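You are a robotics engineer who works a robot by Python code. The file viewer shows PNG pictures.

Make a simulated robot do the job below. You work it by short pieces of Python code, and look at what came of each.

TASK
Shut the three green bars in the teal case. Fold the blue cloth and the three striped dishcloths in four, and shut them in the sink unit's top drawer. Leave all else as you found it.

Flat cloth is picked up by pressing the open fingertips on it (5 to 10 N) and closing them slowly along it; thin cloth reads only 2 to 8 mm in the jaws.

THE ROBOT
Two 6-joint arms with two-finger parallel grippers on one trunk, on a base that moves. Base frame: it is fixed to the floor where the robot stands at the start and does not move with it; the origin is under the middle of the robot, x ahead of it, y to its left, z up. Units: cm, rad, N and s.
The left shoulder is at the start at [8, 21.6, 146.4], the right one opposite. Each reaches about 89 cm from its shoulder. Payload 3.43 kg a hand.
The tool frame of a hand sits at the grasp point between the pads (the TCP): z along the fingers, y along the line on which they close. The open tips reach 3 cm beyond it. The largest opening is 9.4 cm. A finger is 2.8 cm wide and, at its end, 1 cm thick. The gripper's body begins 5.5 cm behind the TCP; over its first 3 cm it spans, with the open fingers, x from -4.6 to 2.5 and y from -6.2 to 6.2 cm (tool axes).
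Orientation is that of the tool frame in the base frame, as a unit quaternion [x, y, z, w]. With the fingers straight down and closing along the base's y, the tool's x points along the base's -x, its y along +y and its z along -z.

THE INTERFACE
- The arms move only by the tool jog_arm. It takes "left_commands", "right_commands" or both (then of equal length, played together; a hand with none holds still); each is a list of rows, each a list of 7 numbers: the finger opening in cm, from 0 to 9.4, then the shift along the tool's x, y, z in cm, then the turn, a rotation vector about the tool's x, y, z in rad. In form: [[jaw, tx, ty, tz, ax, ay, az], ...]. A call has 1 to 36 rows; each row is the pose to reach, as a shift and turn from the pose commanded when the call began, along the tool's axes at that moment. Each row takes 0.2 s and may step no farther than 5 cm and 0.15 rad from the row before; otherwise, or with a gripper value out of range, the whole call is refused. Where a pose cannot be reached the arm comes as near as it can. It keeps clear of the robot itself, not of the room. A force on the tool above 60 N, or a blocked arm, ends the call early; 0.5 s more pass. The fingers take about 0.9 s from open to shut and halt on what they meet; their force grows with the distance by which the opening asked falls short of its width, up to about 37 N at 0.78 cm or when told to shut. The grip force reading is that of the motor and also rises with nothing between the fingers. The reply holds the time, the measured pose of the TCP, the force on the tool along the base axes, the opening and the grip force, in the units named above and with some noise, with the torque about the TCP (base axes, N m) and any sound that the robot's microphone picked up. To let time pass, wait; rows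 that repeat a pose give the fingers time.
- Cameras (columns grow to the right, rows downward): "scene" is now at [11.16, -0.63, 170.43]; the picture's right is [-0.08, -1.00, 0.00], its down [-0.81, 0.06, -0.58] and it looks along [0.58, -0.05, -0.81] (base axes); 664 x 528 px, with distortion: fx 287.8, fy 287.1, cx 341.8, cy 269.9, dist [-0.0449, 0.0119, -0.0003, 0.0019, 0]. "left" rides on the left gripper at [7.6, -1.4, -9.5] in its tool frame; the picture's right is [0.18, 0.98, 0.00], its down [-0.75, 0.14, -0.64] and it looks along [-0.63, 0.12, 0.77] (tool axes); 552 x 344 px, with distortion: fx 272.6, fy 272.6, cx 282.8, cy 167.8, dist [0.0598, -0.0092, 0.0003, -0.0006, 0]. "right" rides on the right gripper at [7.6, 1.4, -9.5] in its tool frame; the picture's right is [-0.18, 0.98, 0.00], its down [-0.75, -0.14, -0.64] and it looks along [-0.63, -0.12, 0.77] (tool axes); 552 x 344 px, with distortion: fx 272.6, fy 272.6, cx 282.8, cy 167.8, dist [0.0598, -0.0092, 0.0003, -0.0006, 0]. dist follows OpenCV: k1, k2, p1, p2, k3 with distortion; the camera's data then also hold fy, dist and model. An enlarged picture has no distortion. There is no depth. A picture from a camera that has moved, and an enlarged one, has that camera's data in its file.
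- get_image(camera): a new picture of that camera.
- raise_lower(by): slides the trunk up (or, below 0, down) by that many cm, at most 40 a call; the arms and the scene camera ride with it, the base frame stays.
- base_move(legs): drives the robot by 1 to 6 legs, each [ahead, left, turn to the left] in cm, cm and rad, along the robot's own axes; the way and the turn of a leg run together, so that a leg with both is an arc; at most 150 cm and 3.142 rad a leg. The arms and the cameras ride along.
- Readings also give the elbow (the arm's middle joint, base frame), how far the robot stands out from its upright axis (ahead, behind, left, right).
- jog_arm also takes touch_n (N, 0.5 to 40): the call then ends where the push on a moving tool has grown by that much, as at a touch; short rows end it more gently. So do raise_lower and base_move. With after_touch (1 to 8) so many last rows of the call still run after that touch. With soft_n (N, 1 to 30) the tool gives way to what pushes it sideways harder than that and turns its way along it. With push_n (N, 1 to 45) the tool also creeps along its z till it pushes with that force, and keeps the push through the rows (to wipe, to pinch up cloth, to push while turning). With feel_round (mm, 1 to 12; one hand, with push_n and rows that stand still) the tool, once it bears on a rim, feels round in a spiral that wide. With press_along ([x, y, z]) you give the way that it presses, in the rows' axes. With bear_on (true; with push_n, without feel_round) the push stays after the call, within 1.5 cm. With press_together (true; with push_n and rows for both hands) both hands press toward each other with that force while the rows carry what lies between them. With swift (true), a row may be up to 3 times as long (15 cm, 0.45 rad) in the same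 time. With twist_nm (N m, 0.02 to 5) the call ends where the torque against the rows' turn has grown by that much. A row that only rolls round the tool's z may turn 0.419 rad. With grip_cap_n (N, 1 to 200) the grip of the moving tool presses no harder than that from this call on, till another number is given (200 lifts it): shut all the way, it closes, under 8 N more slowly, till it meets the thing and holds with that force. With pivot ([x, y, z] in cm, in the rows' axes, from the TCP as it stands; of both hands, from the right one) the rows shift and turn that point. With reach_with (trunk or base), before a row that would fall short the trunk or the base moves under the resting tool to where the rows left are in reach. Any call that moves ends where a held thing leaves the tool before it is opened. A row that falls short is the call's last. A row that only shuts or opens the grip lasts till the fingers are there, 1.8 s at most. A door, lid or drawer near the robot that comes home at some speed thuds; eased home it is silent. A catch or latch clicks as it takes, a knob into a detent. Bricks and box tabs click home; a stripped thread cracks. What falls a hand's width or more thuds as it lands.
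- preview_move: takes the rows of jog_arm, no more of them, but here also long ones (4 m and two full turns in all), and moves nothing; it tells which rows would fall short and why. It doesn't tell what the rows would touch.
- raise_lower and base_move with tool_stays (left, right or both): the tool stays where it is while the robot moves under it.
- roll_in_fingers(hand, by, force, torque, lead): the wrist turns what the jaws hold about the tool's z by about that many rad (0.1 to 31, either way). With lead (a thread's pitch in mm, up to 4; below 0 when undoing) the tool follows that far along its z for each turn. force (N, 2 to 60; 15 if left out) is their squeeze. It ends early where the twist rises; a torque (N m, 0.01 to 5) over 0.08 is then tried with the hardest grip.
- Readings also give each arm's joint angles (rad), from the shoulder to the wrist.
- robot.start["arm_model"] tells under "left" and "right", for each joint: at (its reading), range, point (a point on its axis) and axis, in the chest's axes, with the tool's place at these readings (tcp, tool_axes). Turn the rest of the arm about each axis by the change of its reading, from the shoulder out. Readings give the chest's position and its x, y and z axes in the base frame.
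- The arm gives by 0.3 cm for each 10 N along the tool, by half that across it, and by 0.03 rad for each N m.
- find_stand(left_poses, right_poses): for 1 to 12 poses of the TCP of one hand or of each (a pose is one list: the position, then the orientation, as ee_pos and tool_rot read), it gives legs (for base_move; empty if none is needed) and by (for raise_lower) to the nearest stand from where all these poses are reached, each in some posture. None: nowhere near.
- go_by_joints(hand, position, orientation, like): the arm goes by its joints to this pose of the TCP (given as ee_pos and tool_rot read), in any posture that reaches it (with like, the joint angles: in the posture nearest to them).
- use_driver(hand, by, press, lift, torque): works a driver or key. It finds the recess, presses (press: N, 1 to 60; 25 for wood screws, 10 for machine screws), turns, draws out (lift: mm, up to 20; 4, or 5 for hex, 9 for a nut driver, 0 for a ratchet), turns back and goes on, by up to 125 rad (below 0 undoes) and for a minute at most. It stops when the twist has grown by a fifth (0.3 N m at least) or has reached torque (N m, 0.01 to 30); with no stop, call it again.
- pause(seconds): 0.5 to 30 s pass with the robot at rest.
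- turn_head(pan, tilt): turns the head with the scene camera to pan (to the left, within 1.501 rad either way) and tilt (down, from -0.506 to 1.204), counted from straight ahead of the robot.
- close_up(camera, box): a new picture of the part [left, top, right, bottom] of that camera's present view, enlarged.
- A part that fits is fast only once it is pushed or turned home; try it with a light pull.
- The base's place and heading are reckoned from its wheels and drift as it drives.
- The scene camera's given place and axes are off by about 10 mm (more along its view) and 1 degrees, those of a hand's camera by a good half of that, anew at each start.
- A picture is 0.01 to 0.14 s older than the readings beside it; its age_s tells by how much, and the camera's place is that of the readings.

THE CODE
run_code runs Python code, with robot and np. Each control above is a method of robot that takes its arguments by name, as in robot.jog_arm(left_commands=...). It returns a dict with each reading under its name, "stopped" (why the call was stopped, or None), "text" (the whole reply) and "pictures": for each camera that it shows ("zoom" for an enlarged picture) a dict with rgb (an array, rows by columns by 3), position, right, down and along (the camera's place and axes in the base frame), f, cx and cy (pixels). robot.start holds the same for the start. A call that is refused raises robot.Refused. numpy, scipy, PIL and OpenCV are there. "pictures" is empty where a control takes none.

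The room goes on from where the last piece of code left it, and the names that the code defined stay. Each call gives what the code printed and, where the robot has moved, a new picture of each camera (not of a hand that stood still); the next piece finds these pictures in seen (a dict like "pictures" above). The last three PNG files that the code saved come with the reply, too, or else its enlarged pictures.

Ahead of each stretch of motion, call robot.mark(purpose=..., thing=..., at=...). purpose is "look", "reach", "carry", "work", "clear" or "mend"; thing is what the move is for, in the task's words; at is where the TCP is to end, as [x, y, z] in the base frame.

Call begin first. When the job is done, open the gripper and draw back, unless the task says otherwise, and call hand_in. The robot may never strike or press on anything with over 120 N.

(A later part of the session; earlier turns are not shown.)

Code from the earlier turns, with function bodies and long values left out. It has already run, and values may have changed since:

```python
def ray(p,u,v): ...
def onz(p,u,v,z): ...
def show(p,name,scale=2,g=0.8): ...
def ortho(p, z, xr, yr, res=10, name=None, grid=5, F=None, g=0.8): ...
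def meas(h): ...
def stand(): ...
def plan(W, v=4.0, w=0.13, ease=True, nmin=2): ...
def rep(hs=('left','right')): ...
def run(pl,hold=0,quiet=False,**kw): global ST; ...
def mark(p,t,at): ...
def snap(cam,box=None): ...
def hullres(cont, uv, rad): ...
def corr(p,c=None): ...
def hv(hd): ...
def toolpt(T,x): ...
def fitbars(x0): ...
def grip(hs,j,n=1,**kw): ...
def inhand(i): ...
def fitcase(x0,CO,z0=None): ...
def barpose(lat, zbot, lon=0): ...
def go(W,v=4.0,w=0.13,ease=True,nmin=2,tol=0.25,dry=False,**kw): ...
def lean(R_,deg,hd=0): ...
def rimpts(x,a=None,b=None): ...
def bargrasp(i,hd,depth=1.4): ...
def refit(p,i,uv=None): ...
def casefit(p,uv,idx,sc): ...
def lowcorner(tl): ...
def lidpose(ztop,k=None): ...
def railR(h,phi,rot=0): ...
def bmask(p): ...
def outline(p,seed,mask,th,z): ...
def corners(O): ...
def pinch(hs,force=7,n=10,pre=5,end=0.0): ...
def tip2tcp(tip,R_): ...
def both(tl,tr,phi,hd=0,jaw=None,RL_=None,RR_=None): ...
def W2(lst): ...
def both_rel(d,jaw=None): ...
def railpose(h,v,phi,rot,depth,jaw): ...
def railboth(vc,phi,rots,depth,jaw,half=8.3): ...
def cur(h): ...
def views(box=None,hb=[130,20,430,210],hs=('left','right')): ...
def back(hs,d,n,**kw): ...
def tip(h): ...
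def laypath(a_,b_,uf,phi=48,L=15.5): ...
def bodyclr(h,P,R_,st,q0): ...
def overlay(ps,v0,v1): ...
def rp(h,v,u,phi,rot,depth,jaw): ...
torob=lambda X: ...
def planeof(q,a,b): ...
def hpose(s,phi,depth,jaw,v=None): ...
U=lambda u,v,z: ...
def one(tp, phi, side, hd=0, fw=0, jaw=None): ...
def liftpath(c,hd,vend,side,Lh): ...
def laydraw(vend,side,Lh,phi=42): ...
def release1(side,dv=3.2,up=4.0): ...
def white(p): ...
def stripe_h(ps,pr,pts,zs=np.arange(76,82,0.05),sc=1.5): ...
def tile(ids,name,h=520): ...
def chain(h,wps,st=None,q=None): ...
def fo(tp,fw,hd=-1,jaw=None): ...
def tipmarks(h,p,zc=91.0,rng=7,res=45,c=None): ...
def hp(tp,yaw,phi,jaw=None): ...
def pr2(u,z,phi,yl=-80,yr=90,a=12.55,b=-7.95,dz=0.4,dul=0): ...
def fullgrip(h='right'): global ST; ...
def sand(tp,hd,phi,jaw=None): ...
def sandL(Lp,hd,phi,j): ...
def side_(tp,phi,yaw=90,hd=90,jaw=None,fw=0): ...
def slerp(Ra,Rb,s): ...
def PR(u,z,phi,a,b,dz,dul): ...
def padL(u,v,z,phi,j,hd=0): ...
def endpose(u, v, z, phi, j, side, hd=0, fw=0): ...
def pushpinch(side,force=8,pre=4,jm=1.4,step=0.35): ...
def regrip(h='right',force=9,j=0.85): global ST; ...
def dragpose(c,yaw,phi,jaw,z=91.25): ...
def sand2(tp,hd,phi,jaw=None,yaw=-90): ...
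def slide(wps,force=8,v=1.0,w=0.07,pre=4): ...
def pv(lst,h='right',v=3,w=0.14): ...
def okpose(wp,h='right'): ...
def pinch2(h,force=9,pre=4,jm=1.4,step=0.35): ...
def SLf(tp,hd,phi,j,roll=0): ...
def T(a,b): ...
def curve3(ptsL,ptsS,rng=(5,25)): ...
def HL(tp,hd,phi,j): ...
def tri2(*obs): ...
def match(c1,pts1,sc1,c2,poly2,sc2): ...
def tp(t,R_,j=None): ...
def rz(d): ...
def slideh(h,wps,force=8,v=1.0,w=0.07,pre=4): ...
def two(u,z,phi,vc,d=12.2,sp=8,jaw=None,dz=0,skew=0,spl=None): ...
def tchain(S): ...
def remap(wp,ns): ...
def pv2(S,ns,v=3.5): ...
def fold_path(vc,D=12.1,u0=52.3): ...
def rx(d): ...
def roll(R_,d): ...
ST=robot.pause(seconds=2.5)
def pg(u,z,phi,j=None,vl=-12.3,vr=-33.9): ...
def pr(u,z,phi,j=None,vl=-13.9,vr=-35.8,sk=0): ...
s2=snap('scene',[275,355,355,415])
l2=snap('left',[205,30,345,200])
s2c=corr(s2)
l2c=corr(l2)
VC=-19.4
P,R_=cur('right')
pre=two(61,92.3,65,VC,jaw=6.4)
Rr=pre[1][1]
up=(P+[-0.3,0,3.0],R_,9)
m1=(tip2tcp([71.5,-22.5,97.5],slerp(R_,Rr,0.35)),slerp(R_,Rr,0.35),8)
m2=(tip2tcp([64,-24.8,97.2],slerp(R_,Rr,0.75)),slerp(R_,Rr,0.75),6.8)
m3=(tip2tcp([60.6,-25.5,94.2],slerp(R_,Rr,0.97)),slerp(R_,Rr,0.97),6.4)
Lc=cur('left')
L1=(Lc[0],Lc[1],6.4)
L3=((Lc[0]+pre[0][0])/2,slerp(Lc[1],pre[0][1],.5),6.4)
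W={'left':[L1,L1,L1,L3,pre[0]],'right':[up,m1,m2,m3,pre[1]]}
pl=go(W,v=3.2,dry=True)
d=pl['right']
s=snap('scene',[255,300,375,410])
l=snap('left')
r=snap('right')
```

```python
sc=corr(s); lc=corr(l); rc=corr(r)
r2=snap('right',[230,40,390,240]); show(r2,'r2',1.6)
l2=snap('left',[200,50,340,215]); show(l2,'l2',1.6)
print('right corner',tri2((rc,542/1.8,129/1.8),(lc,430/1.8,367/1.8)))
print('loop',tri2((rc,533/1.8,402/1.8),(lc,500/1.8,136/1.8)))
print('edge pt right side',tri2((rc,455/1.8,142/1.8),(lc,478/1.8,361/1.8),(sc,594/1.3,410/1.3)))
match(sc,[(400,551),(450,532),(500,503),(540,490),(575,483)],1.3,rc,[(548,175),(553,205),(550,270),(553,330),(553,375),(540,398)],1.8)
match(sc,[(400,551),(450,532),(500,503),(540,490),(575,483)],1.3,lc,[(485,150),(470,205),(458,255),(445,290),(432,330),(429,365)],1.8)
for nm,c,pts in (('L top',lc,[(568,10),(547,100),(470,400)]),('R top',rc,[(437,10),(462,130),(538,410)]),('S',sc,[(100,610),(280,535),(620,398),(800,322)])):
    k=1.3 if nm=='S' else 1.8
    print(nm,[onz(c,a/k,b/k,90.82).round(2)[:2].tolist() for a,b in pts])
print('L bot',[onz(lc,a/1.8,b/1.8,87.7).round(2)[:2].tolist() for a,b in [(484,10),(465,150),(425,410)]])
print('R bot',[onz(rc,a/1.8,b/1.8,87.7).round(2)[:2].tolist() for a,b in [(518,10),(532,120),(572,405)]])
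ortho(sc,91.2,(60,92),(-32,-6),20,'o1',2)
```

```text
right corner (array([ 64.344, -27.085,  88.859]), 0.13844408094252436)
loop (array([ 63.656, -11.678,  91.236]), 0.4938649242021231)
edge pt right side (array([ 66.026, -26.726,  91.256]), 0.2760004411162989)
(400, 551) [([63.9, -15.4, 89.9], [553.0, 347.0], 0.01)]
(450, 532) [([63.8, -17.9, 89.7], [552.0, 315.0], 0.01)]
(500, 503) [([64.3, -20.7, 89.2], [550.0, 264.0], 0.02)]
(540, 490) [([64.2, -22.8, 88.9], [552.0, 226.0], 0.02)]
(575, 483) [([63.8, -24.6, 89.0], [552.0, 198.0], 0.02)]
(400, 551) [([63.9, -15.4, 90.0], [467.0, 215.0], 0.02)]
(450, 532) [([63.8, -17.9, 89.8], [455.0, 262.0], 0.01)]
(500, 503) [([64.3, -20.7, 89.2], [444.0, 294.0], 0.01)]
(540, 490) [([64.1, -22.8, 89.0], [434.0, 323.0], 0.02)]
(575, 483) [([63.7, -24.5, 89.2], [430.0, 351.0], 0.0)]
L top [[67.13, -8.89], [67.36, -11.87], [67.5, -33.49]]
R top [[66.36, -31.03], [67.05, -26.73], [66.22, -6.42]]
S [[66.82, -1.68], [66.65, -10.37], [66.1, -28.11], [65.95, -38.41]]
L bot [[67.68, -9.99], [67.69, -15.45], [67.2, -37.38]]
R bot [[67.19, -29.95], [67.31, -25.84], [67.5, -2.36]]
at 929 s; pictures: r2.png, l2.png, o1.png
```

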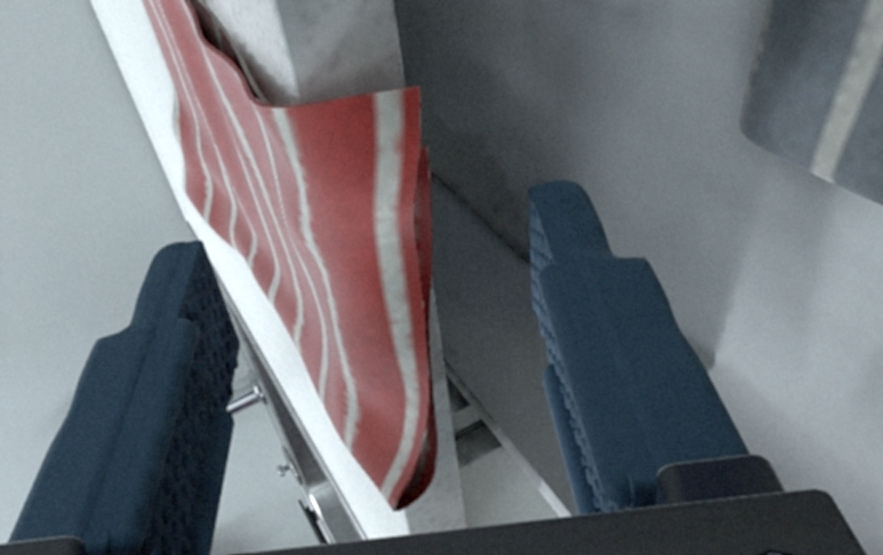

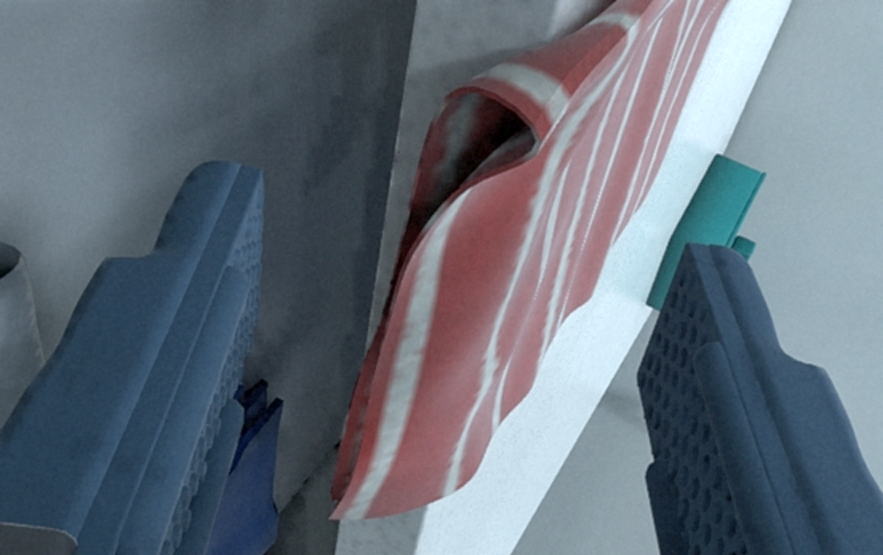

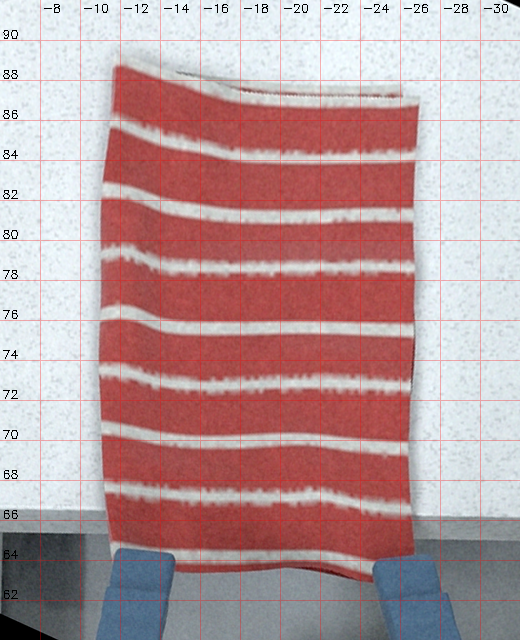

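```python
def low(Ls,j,phi=64,sp=9):
    out=[]
    for (P_,R_,_),L_ in zip(two(0,0,phi,0,sp=sp),Ls):
        y=R_[:,1]*np.sign(R_[2,1]); out.append((tip2tcp(np.array(L_)+y*j/2,R_),R_,j))
    return tuple(out)
vl,vr=-13.1,-24.7
S0=[low(([62.2,vl,88.5],[62.2,vr-0.3,87.6]),6.5),low(([64.2,vl,88.3],[64.2,vr,87.2]),6.6),low(([66.0,vl,88.3],[65.95,vr,87.2]),6.6)]
S1=[low(([66.05,vl,89.0],[65.95,vr,88.0]),6.6),low(([66.05,vl,89.7],[65.75,vr,88.9]),6.6),low(([66.0,vl,90.3],[65.5,vr,89.8]),6.6),low(([66.0,vl,90.8],[65.4,vr,90.6]),6.6)]
S2=[low(([66.0,vl,90.9],[65.4,vr,90.8]),3.5),low(([66.0,vl,91.1],[65.4,vr,91.0]),0.6)]
pl=go(W2(S0+S1+S2),v=1.2,dry=True)
```

```text
left n 13 err 0.00 row 9 wrist min -1.08 max -0.81 elbow 1.53..1.63 q end [-0.781 -0.284  0.     1.55  -1.236 -0.859  0.1  ]
right n 13 err 0.00 row 7 wrist min -0.23 max -0.11 elbow 1.45..1.63 q end [-0.399 -0.271  0.     1.537  0.488 -0.164 -2.013]
left rows 13 ik err 0.00 max dq 0.06 q end [-0.781 -0.284  0.     1.55  -1.236 -0.859  0.1  ] elbow [ 31.793  16.48  114.578] arm low over counter None cam low 96.2
right rows 13 ik err 0.00 max dq 0.13 q end [-0.399 -0.271  0.     1.537  0.488 -0.164 -2.013] elbow [ 15.604 -30.994 114.492] arm low over counter None cam low 95.1
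every row is in reach
at 929 s; pictures: scene
```

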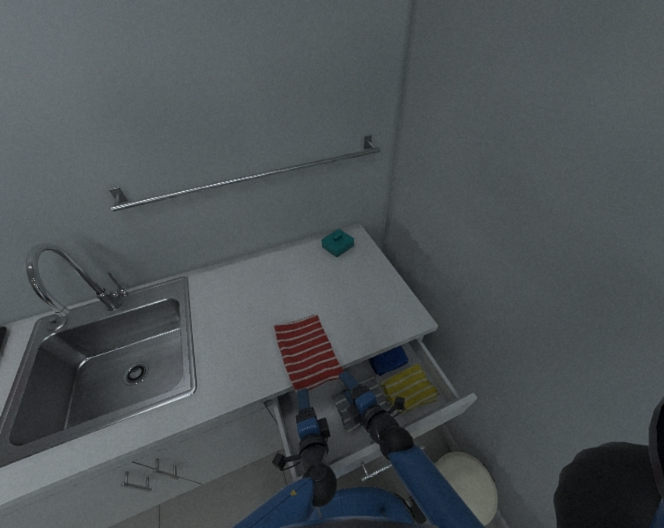

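```python
mark('reach','red striped dishcloth',S0[-1][0][0])
go(W2(S0),v=1.4)
def lowtip(h):
    P_,R_=meas(h); y=R_[:,1]*np.sign(R_[2,1]); return P_+3*R_[:,2]-y*ST[h+'_opening']/2
print(lowtip('left'),lowtip('right'))
l=snap('left',[150,40,420,240]); show(l,'l1',1.6)
r=snap('right',[170,40,440,240]); show(r,'r1',1.6)
```

```text
left P [ 64.768 -12.626  92.59 ] z [ 0.886 -0.157 -0.436] F [-0.982  0.858  0.1  ] open 6.69 grip 0.0 q [-0.733 -0.269  0.     1.538 -1.23  -0.815  0.068]
right P [ 64.741 -25.165  91.42 ] z [ 0.886  0.161 -0.436] F [-3.604  4.898  1.9  ] open 6.65 grip 0.2 q [-0.389 -0.209  0.     1.449  0.646 -0.15  -2.169]
stand [ 20.712  -7.471  -0.31  150.4  ] stopped: None t 931.0 []
[ 65.951 -13.079  88.279] [ 65.928 -24.663  87.131]
at 931 s; pictures: scene, right, left, l1.png, r1.png
```

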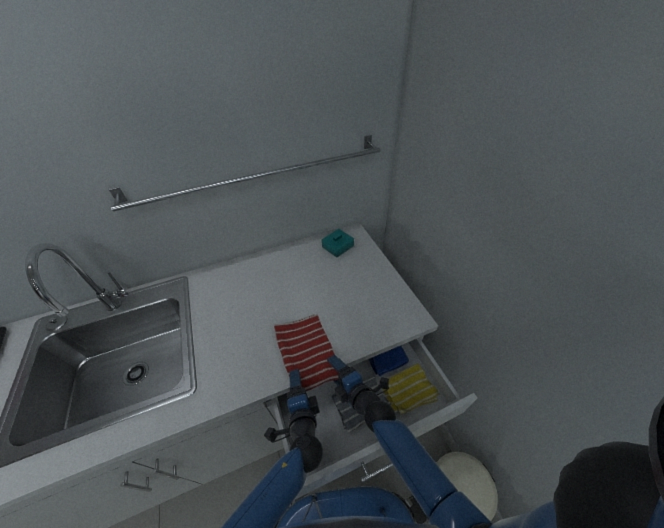

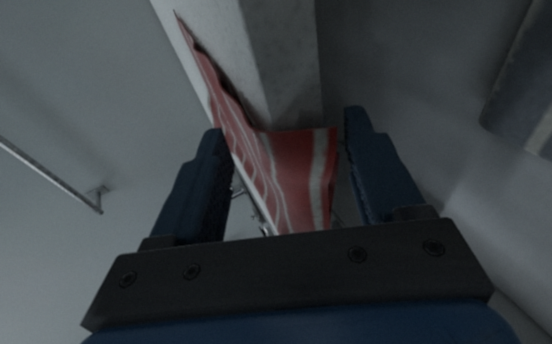

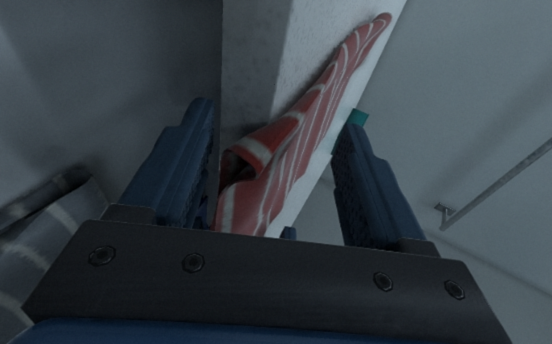

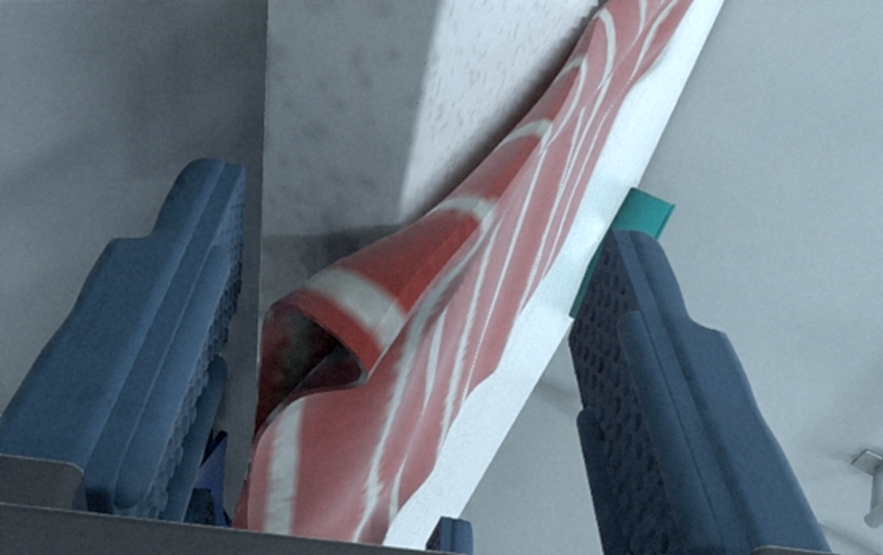

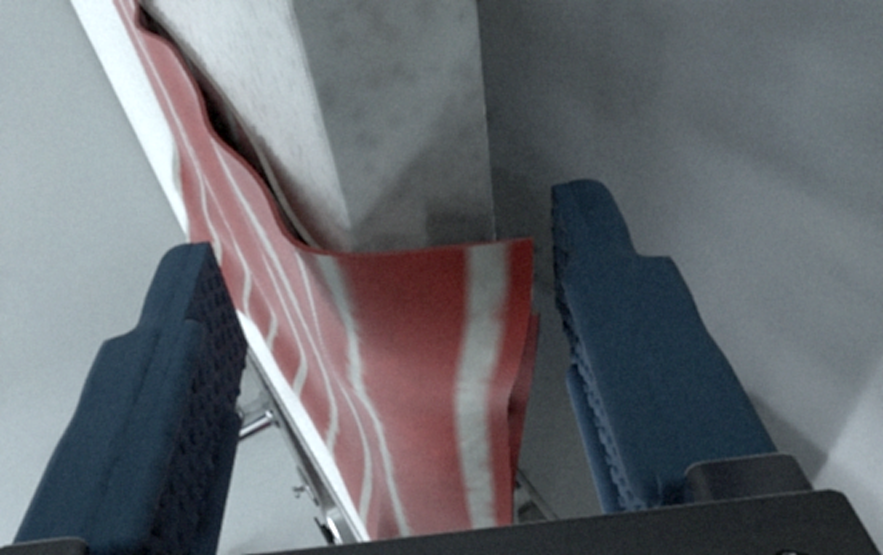

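```python
rc=corr(r); r2c=corr(r2); lc=corr(l); l2c=corr(l2)
def intool(h,X):
    P_,R_=meas(h); return (R_.T@(X-P_)).round(2)
for nm,a,b in (('low corner',(428,148),(539,314)),('top corner',(420,87),(532,239))):
    X,e=tri2((r2c,a[0]/1.6,a[1]/1.6),(rc,b[0]/1.6,b[1]/1.6)); print(nm,X.round(2),round(e,2),intool('right',X))
for nm,a,b in (('loop top',(537,150),(367,380)),('loop outer',(470,87),(283,303))):
    X,e=tri2((l2c,a[0]/1.6,a[1]/1.6),(lc,b[0]/1.6,b[1]/1.6)); print(nm,X.round(2),round(e,2),intool('left',X))
```

```text
low corner [ 63.9  -25.67  88.89] 0.04 [0.57 2.64 0.28]
top corner [ 64.23 -27.06  88.74] 0.04 [2.   2.62 0.41]
loop top [ 63.81 -12.46  92.14] 0.0 [ 0.05 -0.83 -0.68]
loop outer [ 63.92 -11.91  90.59] 0.08 [ 0.71 -2.17  0.01]
at 931 s; pictures: none, as the robot has not moved
```

```python
S1=[low(([66.05,vl,89.0],[65.95,vr,88.0]),6.6),low(([66.05,vl,89.7],[65.8,vr,88.9]),6.4),low(([66.05,vl,90.3],[65.6,vr,89.8]),5.8),low(([66.05,vl,90.7],[65.55,vr,90.5]),4.6)]
S2=[low(([66.05,vl,90.9],[65.55,vr,90.8]),2.8),low(([66.05,vl,91.1],[65.55,vr,91.0]),1.2),low(([66.1,vl,91.2],[65.6,vr,91.15]),0.0)]
mark('reach','red striped dishcloth',S2[-1][0][0])
pl=plan(W2(S1+S2),0.62,0.13,False,2); print(len(pl['left']['rows'])); print(pl['right']['rows'][:,:4].round(2))
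t=robot.preview_move(**{h+'_commands':d['rows'].tolist() for h,d in pl.items()})['text']; print(t)
assert 'every row is in reach' in t
run(pl,hold=2)
l=snap('left',[150,40,420,240]); show(l,'l1',1.6)
r=snap('right',[170,40,440,240]); show(r,'r1',1.6)
s=snap('scene',[255,300,375,410]); show(s,'s1',1.3)
```

```text
8
[[ 6.6  -0.04 -0.51 -0.25]
 [ 6.52 -0.08 -1.   -0.53]
 [ 6.34 -0.15 -1.41 -0.92]
 [ 5.86 -0.22 -1.76 -1.37]
 [ 4.26 -0.29 -1.72 -1.85]
 [ 2.85 -0.3  -1.18 -1.91]
 [ 1.4  -0.32 -0.62 -1.99]
 [ 0.   -0.32 -0.1  -2.02]]
every row is in reach
left P [ 63.377 -12.658  92.58 ] z [ 0.889 -0.162 -0.429] F [ 0.178 -2.151  4.8  ] open 0.39 grip 12.7 q [-0.785 -0.284  0.     1.546 -1.246 -0.857  0.115]
right P [ 62.934 -25.143  92.41 ] z [ 0.888  0.16  -0.431] F [-1.782  6.239  2.   ] open 0.46 grip 36.5 q [-0.398 -0.267  0.     1.529  0.538 -0.161 -2.059]
stand [ 20.682  -7.466  -0.31  150.41 ] stopped: None t 933.4 []
at 933 s; pictures: scene, right, left, l1.png, r1.png, s1.png
```

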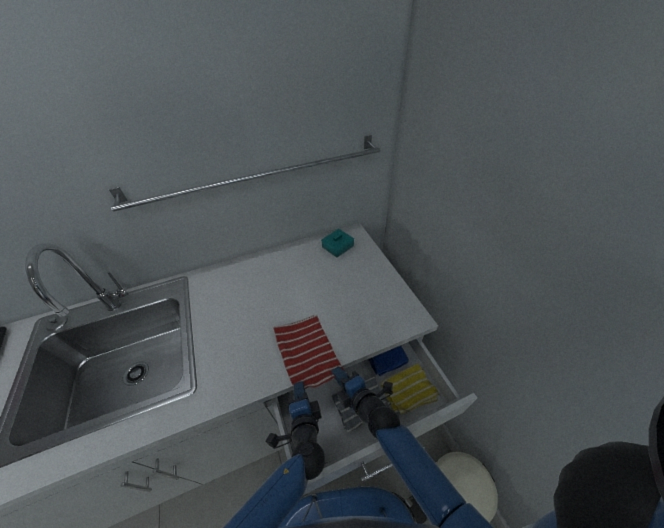

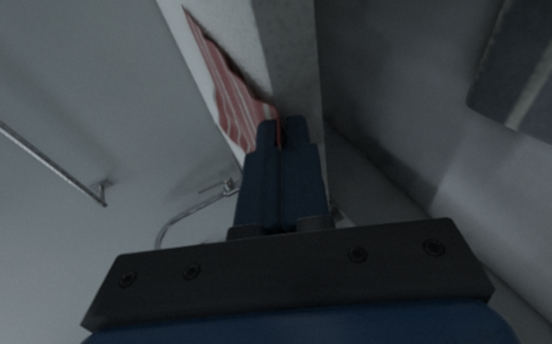

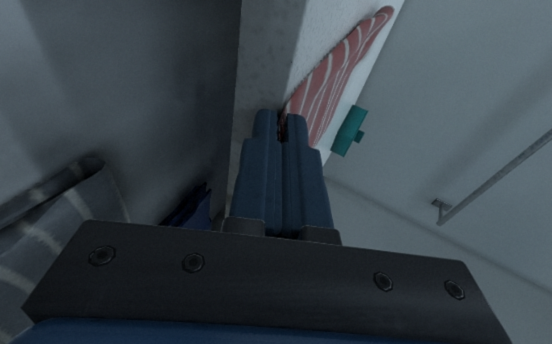

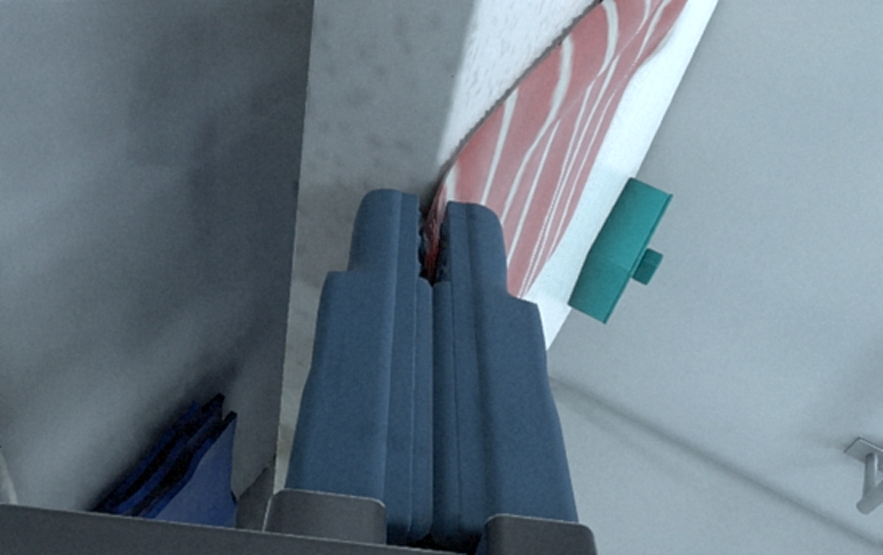

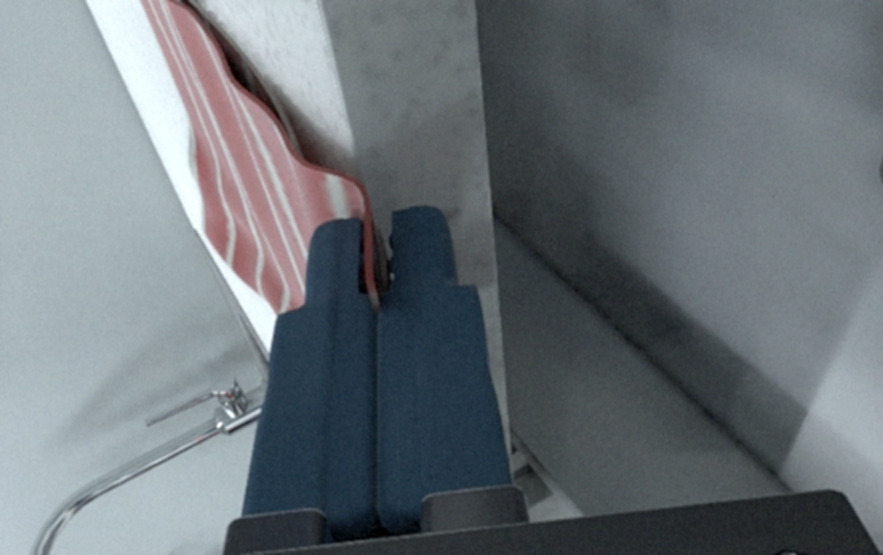

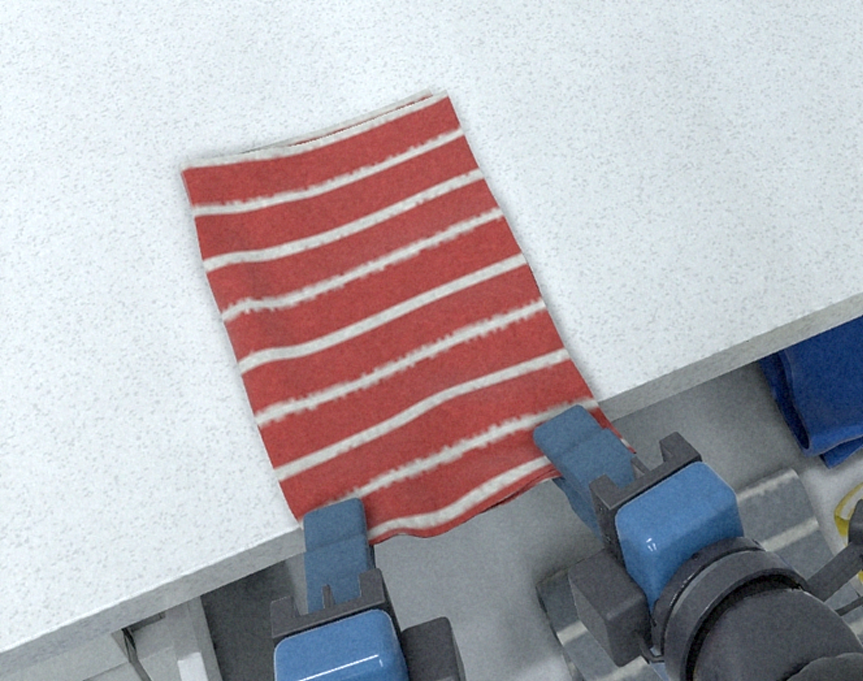

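```python
t=robot.get_image(camera='left'); print({k:t[k] for k in t if 'force' in k or 'opening' in k})
sd=snap('scene',[255,350,415,500]); show(sd,'s2',1.4)
sdc=corr(sd)
ortho(sdc,83.6,(38,70),(-30,4),20,'o1',2)
ortho(sdc,76.5,(38,76),(-42,4),16,'o2',2)
```

```text
{}
at 933 s; pictures: s2.png, o1.png, o2.png
```

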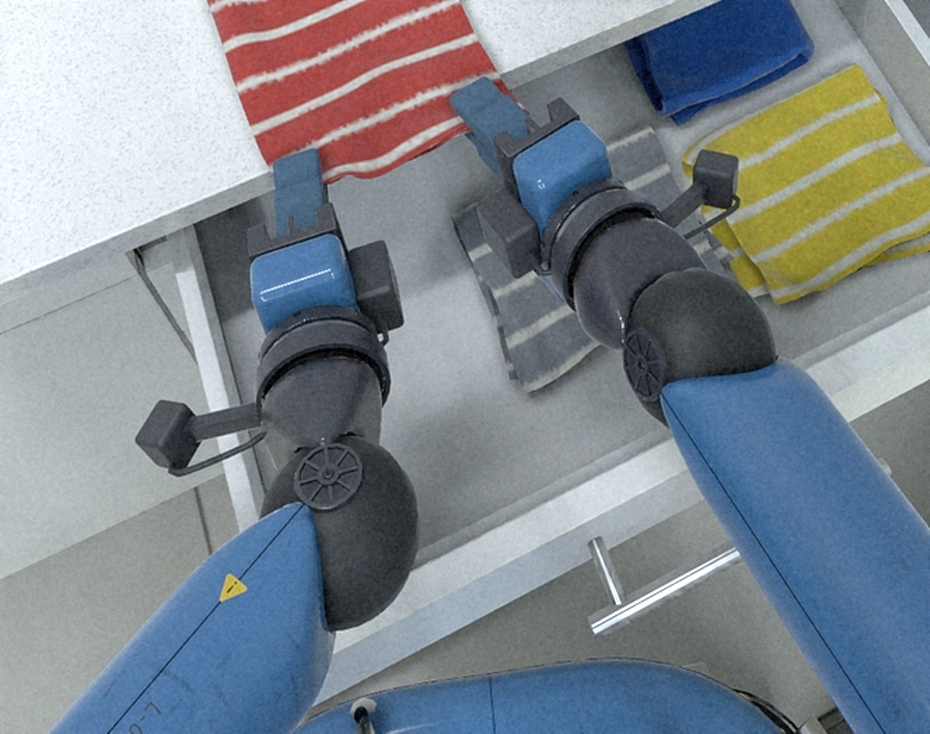

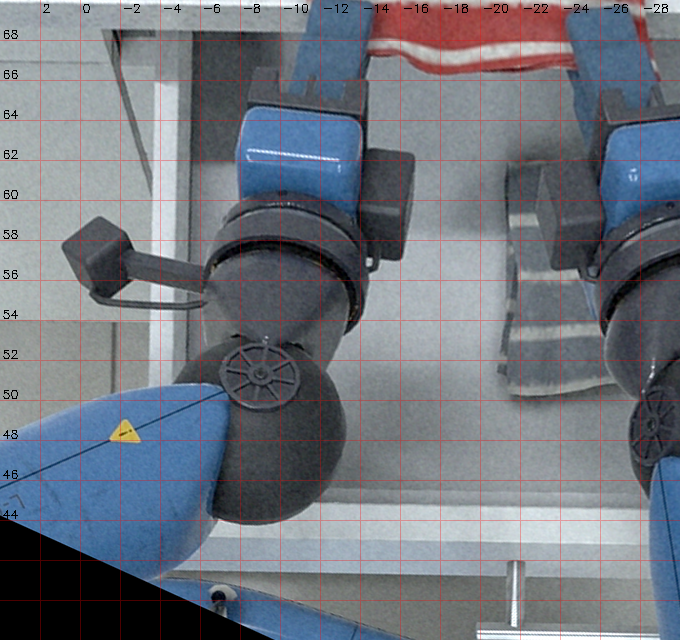

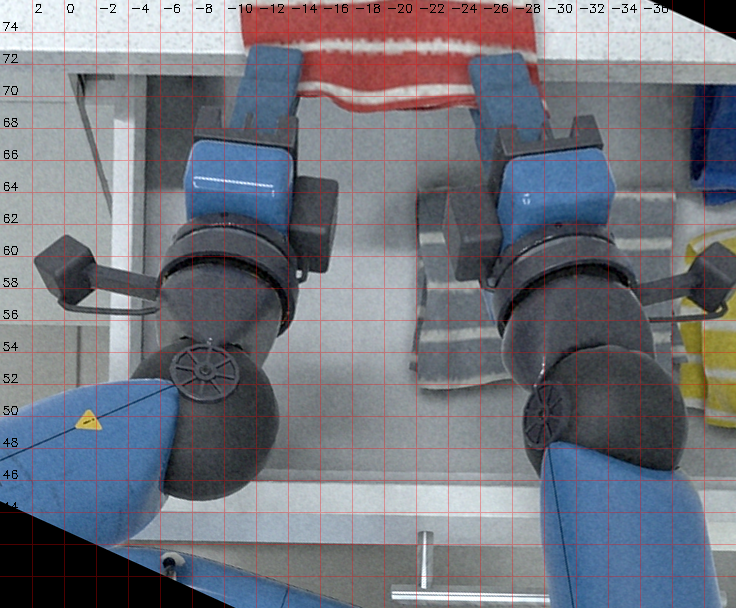

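```python
D=11.55
def tw(u,z,phi,vc,j=None,sk=0,spl=7,sp=11,dz=0): return two(u,z,phi,vc,d=D,sp=sp,jaw=j,skew=sk,spl=spl,dz=dz)
VS=-13.75
C1=[tw(66.4,94,59,-18.9,None,0.3,9,9),tw(67.5,100,50,-18.7,None,0,9,9),tw(68.3,108,42,-17.8,None,0,8.5,9.5),tw(67.5,115.3,36,-16,None,0,8,10),tw(62,114.5,31,-14.3),tw(56.5,109,26,VS),tw(51,102.3,20,VS)]
C2=[tw(50.9,100.4,20,VS),tw(52.8,98.7,22,VS),tw(55.3,97.3,24,VS),tw(58.2,96,27,VS),tw(60.9,94.6,29,VS),tw(63,92,31,VS),tw(64.2,87.6,33,VS)]
C3=[tw(61.6,86.5,30,VS),tw(57.8,83.2,24,VS),tw(55.6,80.5,19,VS),tw(53.6,78.9,17,VS)]
pl=go(W2(C1),v=3.2,dry=True)
print(pv2(C1+C2+C3,stand(),v=4.2))
for h,i in (('left',0),('right',1)): chain(h,[c[i] for c in C1+C2+C3])
```

```text
left n 18 err 0.00 row 10 wrist min -1.89 max -0.86 elbow 1.59..2.56 q end [-0.782 -0.475  0.     2.405 -0.248 -1.651 -0.555]
right n 18 err 0.00 row 7 wrist min -1.81 max -0.21 elbow 1.57..2.38 q end [-0.601 -0.332  0.     2.305  0.086 -1.585 -1.295]
left rows 18 ik err 0.00 max dq 0.22 q end [-0.782 -0.475  0.     2.405 -0.248 -1.651 -0.555] elbow [ 28.724  22.433 116.504] arm low over counter None cam low 96.9
right rows 18 ik err 0.00 max dq 0.21 q end [-0.601 -0.332  0.     2.305  0.086 -1.585 -1.295] elbow [ 13.748 -32.83  114.956] arm low over counter None cam low 96.9
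every row is in reach
(20, ['every row is in reach'])
[ 64.  -12.7  95.5] err 0.00 [-0.73 -0.31  0.    1.71 -1.01 -0.88 -0.15]
[ 65.2 -12.5 101.9] err 0.00 [-0.62 -0.3   0.    1.99 -0.63 -1.05 -0.58]
[ 66.3 -11.6 110.2] err 0.00 [-0.51 -0.2   0.    2.25 -0.4  -1.4  -0.87]
[ 65.8  -9.8 117.7] err 0.00 [-0.44 -0.07  0.    2.44 -0.3  -1.78 -1.02]
[ 60.5  -8.2 117.1] err 0.00 [-0.51 -0.17  0.    2.55 -0.31 -1.89 -0.96]
[ 55.2  -7.6 111.7] err 0.00 [-0.63 -0.35  0.    2.52 -0.29 -1.78 -0.77]
[ 50.   -7.6 105.1] err 0.00 [-0.78 -0.47  0.    2.41 -0.25 -1.65 -0.56]
[ 49.9  -7.6 103.2] err 0.00 [-0.79 -0.49  0.    2.35 -0.25 -1.59 -0.53]
[ 51.7  -7.6 101.5] err 0.00 [-0.73 -0.48  0.    2.29 -0.26 -1.5  -0.57]
[ 54.1  -7.6 100. ] err 0.00 [-0.65 -0.46  0.    2.22 -0.27 -1.42 -0.64]
[56.8 -7.6 98.7] err 0.00 [-0.58 -0.43  0.    2.14 -0.29 -1.32 -0.69]
[59.5 -7.6 97.2] err 0.00 [-0.51 -0.39  0.    2.06 -0.29 -1.24 -0.75]
[61.5 -7.6 94.6] err 0.00 [-0.46 -0.36  0.    1.94 -0.3  -1.12 -0.76]
[62.6 -7.6 90.1] err 0.00 [-0.45 -0.33  0.    1.77 -0.35 -0.95 -0.71]
[60.1 -7.6 89.1] err 0.00 [-0.5  -0.35  0.    1.77 -0.34 -0.98 -0.67]
[56.6 -7.6 85.9] err 0.00 [-0.55 -0.36  0.    1.71 -0.28 -0.99 -0.62]
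[54.6 -7.6 83.3] err 0.00 [-0.57 -0.35  0.    1.63 -0.21 -0.98 -0.63]
[52.7 -7.6 81.7] err 0.00 [-0.61 -0.35  0.    1.59 -0.19 -0.97 -0.58]
[ 63.7 -25.1  95.5] err 0.00 [-0.39 -0.27  0.    1.69  0.22 -0.39 -1.74]
[ 65.2 -24.9 101.9] err 0.00 [-0.39 -0.21  0.    1.92  0.13 -0.83 -1.6 ]
[ 66.3 -24.1 110.2] err 0.00 [-0.41 -0.07  0.    2.11  0.11 -1.3  -1.53]
[ 65.8 -22.3 117.7] err 0.00 [-0.45  0.09  0.    2.24  0.09 -1.69 -1.44]
[ 60.5 -20.6 117. ] err 0.00 [-0.51  0.01  0.    2.35  0.09 -1.8  -1.38]
[ 55.2 -20.1 111.6] err 0.00 [-0.56 -0.17  0.    2.37  0.08 -1.71 -1.33]
[ 50.  -20.1 105.1] err 0.00 [-0.6  -0.33  0.    2.3   0.09 -1.59 -1.29]
[ 49.9 -20.1 103.2] err 0.00 [-0.6  -0.35  0.    2.26  0.09 -1.52 -1.3 ]
[ 51.7 -20.1 101.4] err 0.00 [-0.59 -0.33  0.    2.18  0.08 -1.43 -1.32]
[ 54.1 -20.1 100. ] err 0.00 [-0.57 -0.29  0.    2.09  0.08 -1.35 -1.35]
[ 56.9 -20.1  98.6] err 0.00 [-0.55 -0.24  0.    2.    0.08 -1.26 -1.38]
[ 59.5 -20.1  97.2] err 0.00 [-0.54 -0.19  0.    1.9   0.09 -1.18 -1.41]
[ 61.5 -20.1  94.5] err 0.00 [-0.52 -0.15  0.    1.77  0.09 -1.05 -1.43]
[ 62.6 -20.1  90.1] err 0.00 [-0.52 -0.12  0.    1.58  0.1  -0.87 -1.46]
[ 60.1 -20.1  89.1] err 0.00 [-0.53 -0.16  0.    1.6   0.1  -0.9  -1.44]
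[ 56.6 -20.1  85.9] err 0.00 [-0.55 -0.18  0.    1.56  0.12 -0.93 -1.42]
[ 54.6 -20.1  83.3] err 0.00 [-0.55 -0.17  0.    1.48  0.14 -0.95 -1.42]
[ 52.7 -20.1  81.7] err 0.00 [-0.56 -0.19  0.    1.45  0.14 -0.93 -1.42]
at 933 s; pictures: scene
```

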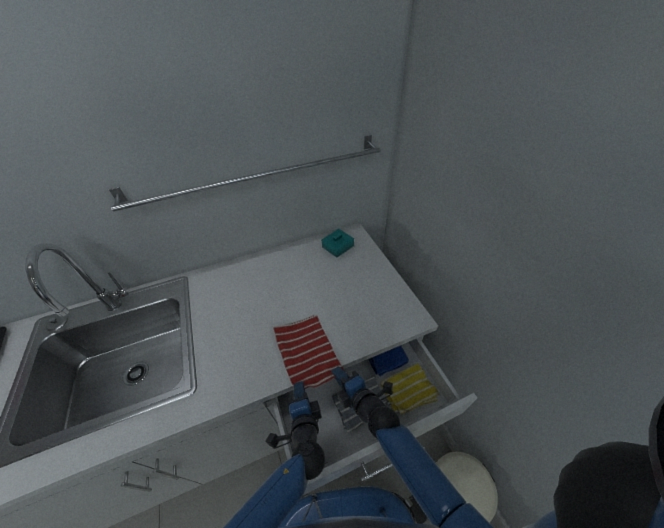

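```python
ST=robot.pause(seconds=0.5); rep()
assert ST['left_finger_force']>25 and ST['right_finger_force']>25
C1=[tw(66.4,94,59,-18.9,None,0.3,9,9),tw(67.5,100,50,-18.7,None,0,9,9),tw(68.3,108,42,-17.8,None,0,8.5,9.5),tw(67.5,115.3,36,-16,None,0,8,10),tw(62,114.7,31,-14.3),tw(56.5,110,26,VS),tw(53,106.4,22,VS)]
mark('carry','red striped dishcloth',C1[-1][0][0])
go(W2(C1),v=3.0)
s=snap('scene',[255,350,415,500]); show(s,'s1',1.4)
l=snap('left'); show(l,'l1',1.8)
r=snap('right'); show(r,'r1',1.8)
```

```text
left P [ 63.379 -12.648  92.57 ] z [ 0.889 -0.162 -0.429] F [ 0.163 -2.25   5.   ] open 0.39 grip 13.3 q [-0.785 -0.286  0.     1.546 -1.246 -0.857  0.115]
right P [ 62.944 -25.145  92.42 ] z [ 0.888  0.16  -0.431] F [-1.782  6.239  2.   ] open 0.46 grip 36.8 q [-0.398 -0.267  0.     1.529  0.538 -0.161 -2.059]
stand [ 20.681  -7.476  -0.31  150.4  ] stopped: None t 933.9 []
Traceback (most recent call last):
  File "code388", line 2, in <module>
    assert ST['left_finger_force']>25 and ST['right_finger_force']>25
           ^^^^^^^^^^^^^^^^^^^^^^^^^^^^^^^^^^^^^^^^^^^^^^^^^^^^^^^^^^
AssertionError
at 934 s; pictures: scene
```

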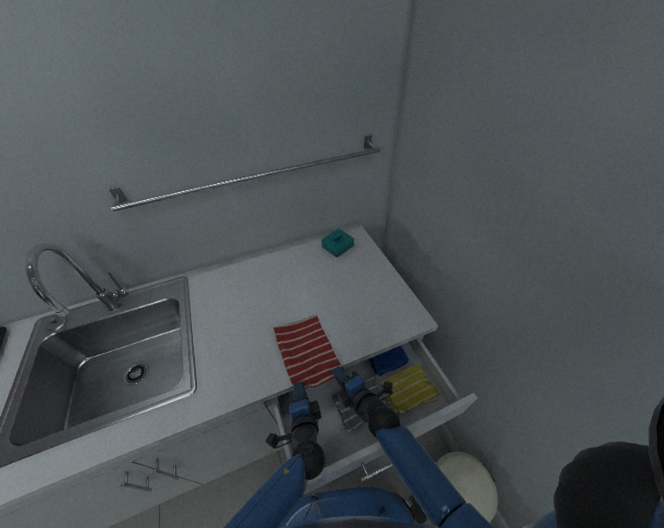

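```python
mark('reach','red striped dishcloth',cur('left')[0])
grip('left',0)
print(ST['text'])
```

```text
left P [ 63.369 -12.646  92.57 ] z [ 0.889 -0.162 -0.429] F [ 0.247 -2.364  5.1  ] open 0.39 grip 13.1 q [-0.785 -0.286  0.     1.546 -1.246 -0.857  0.115]
stand [ 20.681  -7.476  -0.31  150.4  ] stopped: None t 934.2 []
time_s: 934.2
left_ee_pos: [64.55, -2.97, 92.57]
left_tool_rot: [0.583, 0.613, 0.357, 0.398]
left_contact_force: [0.6, -2.3, 5.1]
left_mean force: [0.67, -2.16, 5.09]
left_ft_torque: [0.35, 0.37, 0.31]
left_opening: 0.39
left_finger_force: 13.1
left_joint angles: [-0.785, -0.286, 0.0, 1.546, -1.246, -0.857, 0.115]
left_elbow: [29.0, 21.1, 114.6]
right_ee_pos: [66.01, -15.39, 92.42]
right_tool_rot: [0.667, -0.52, 0.292, -0.446]
right_contact_force: [-2.6, 5.8, 2.0]
right_mean force: [-2.66, 5.88, 1.99]
right_ft_torque: [-0.23, 0.17, -0.75]
right_opening: 0.46
right_finger_force: 37.6
right_joint angles: [-0.398, -0.267, 0.0, 1.529, 0.538, -0.161, -2.059]
right_elbow: [20.2, -28.3, 114.5]
left joints allow a turn about the tool's z of: [2.967, -2.793]
trunk travel left (down, up): [-83.6, 0.4]
robot x, y, heading: [21.3, -4.33, -0.157]
stands out: [49.0, 40.0, 34.0, 36.0]
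chest position: [21.57, -4.28, 150.4]
chest axes: [[0.9874, -0.1579, 0.0001], [0.1579, 0.9874, 0.0001], [-0.0001, -0.0001, 1.0]]
head pan, tilt: [-0.12, 0.82]
stops so far: 1, the hardest at 60 N
at 934 s; pictures: scene
```

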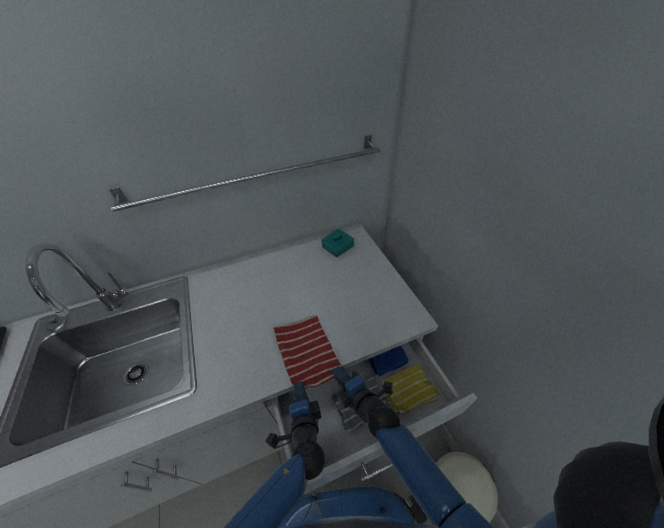

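```python
C1=[tw(65.9,94,59,-18.9,None,0.3,9,9),tw(67.3,100,50,-18.7,None,0,9,9),tw(68.3,108,42,-17.8,None,0,8.5,9.5),tw(67.5,115.3,36,-16,None,0,8,10),tw(62,114.7,31,-14.3),tw(56.5,110,26,VS),tw(53,106.4,22,VS)]
mark('carry','red striped dishcloth',C1[-1][0][0])
go(W2(C1),v=3.0)
s=snap('scene',[255,350,415,500]); show(s,'s1',1.4)
l=snap('left'); show(l,'l1',1.8)
r=snap('right'); show(r,'r1',1.8)
```

```text
left P [ 51.9    -7.583 109.15 ] z [ 0.374 -0.124 -0.919] F [ 0.978 -2.88   3.1  ] open 0.37 grip 12.1 q [-0.724 -0.417  0.     2.498 -0.265 -1.761 -0.658]
right P [ 51.999 -20.161 109.07 ] z [ 0.362  0.196 -0.911] F [0.658 2.328 3.   ] open 0.46 grip 37.0 q [-0.578 -0.251  0.     2.37   0.094 -1.703 -1.312]
stand [ 20.753  -7.467  -0.31  150.4  ] stopped: None t 938.1 []
at 939 s; pictures: scene, right, left, s1.png, l1.png, r1.png
```

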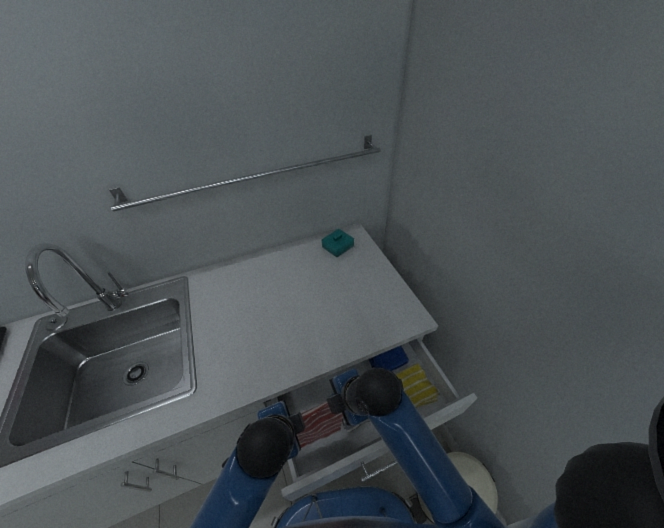

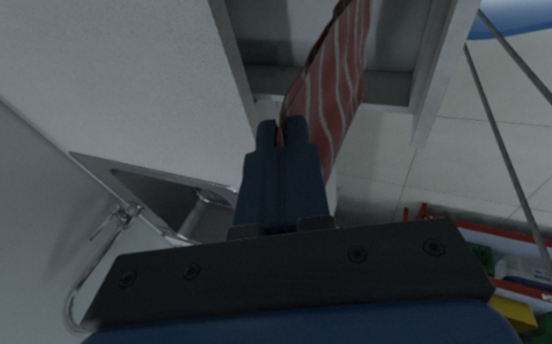

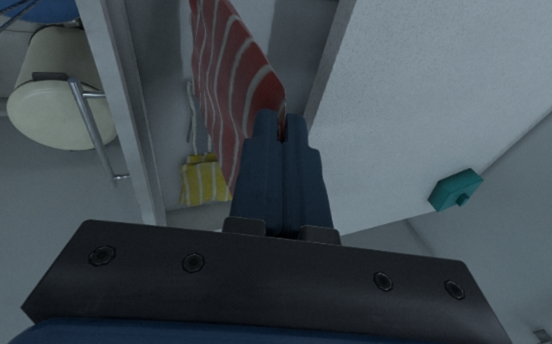

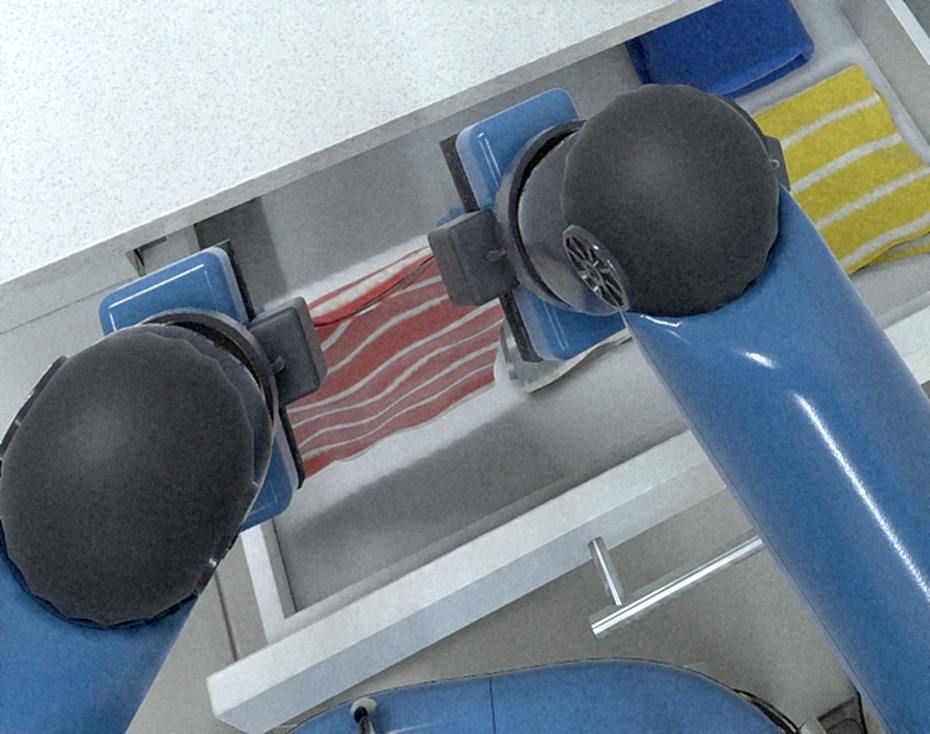

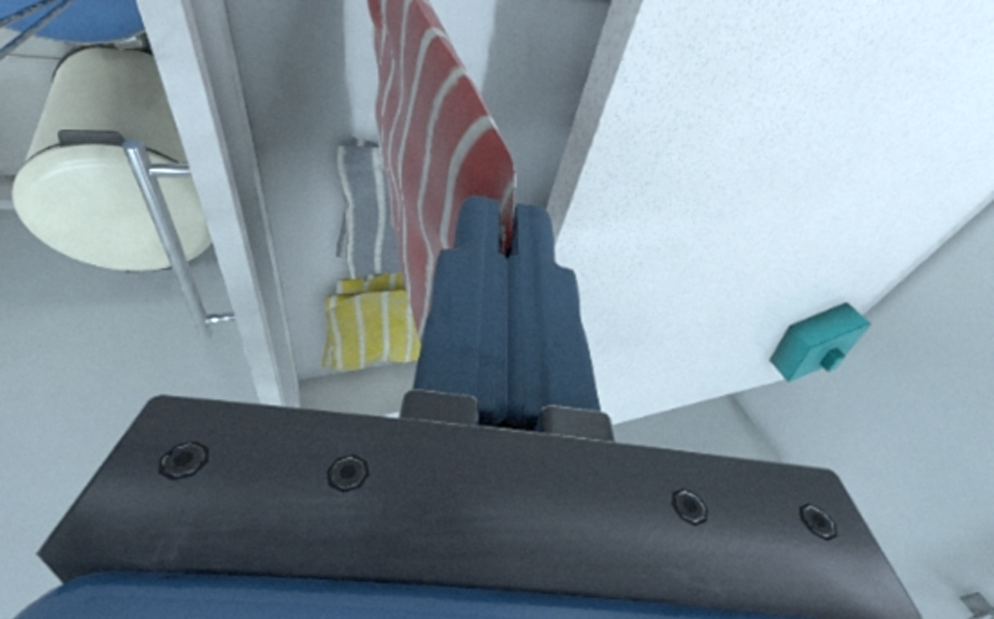

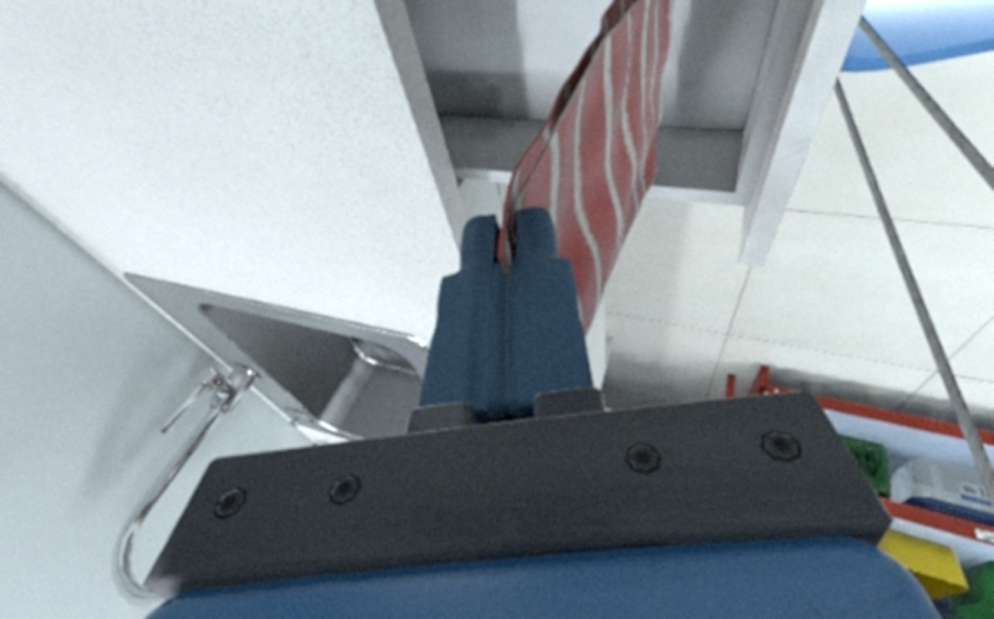

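```python
sc=corr(s); lc=corr(l); rc=corr(r)
r2=snap('right',[290,30,440,130]); show(r2,'r2',1.6)
l2=snap('left',[150,0,310,130]); show(l2,'l2',1.6)
for z in (83.6,84.3,85,86): print(z,'BL',onz(rc,655/1.8,178/1.8,z).round(1),'BR',onz(sc,494/1.4,382/1.4,z).round(1),'hem',onz(sc,305/1.4,476/1.4,z).round(1),onz(sc,400/1.4,432/1.4,z).round(1))
print('wall top inner',onz(rc,700/1.8,188/1.8,83.6).round(1),onz(rc,470/1.8,167/1.8,83.6).round(1),'floor line',onz(rc,700/1.8,127/1.8,76.2).round(1))
match(sc,[(305,476),(350,458),(400,432),(450,409),(494,382)],1.4,rc,[(671,0),(668,45),(662,70),(660,120),(656,150),(655,178)],1.8)
match(sc,[(305,476),(350,458),(400,432),(450,409),(494,382)],1.4,lc,[(368,0),(376,45),(379,80),(375,110),(380,145)],1.8)
```

```text
83.6 BL [51.5 -4.9 83.6] BR [ 51.7 -19.9  83.6] hem [51.8 -7.7 83.6] [ 51.6 -13.7  83.6]
84.3 BL [51.4 -5.4 84.3] BR [ 51.5 -19.8  84.3] hem [51.6 -7.8 84.3] [ 51.4 -13.6  84.3]
85 BL [51.3 -6.  85. ] BR [ 51.4 -19.8  85. ] hem [51.5 -7.8 85. ] [ 51.3 -13.6  85. ]
86 BL [51.2 -6.8 86. ] BR [ 51.1 -19.7  86. ] hem [51.2 -7.8 86. ] [ 51.  -13.6  86. ]
wall top inner [48.1 -4.2 83.6] [67.7 -4.6 83.6] floor line [49.  -4.6 76.2]
(305, 476) [([51.3, -7.8, 85.6], [656.0, 162.0], 0.0)]
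(350, 458) [([51.5, -10.5, 83.9], [660.0, 115.0], 0.01)]
(400, 432) [([51.6, -13.7, 83.4], [663.0, 65.0], 0.01)]
(450, 409) [([51.5, -16.9, 83.5], [670.0, 11.0], 0.0)]
(494, 382) [([50.8, -19.4, 88.2], [671.0, 0.0], 0.15)]
(305, 476) []
(350, 458) []
(400, 432) []
(450, 409) []
(494, 382) [([62.0, -24.0, 37.9], [368.0, 0.0], 0.19)]
at 941 s; pictures: r2.png, l2.png
```

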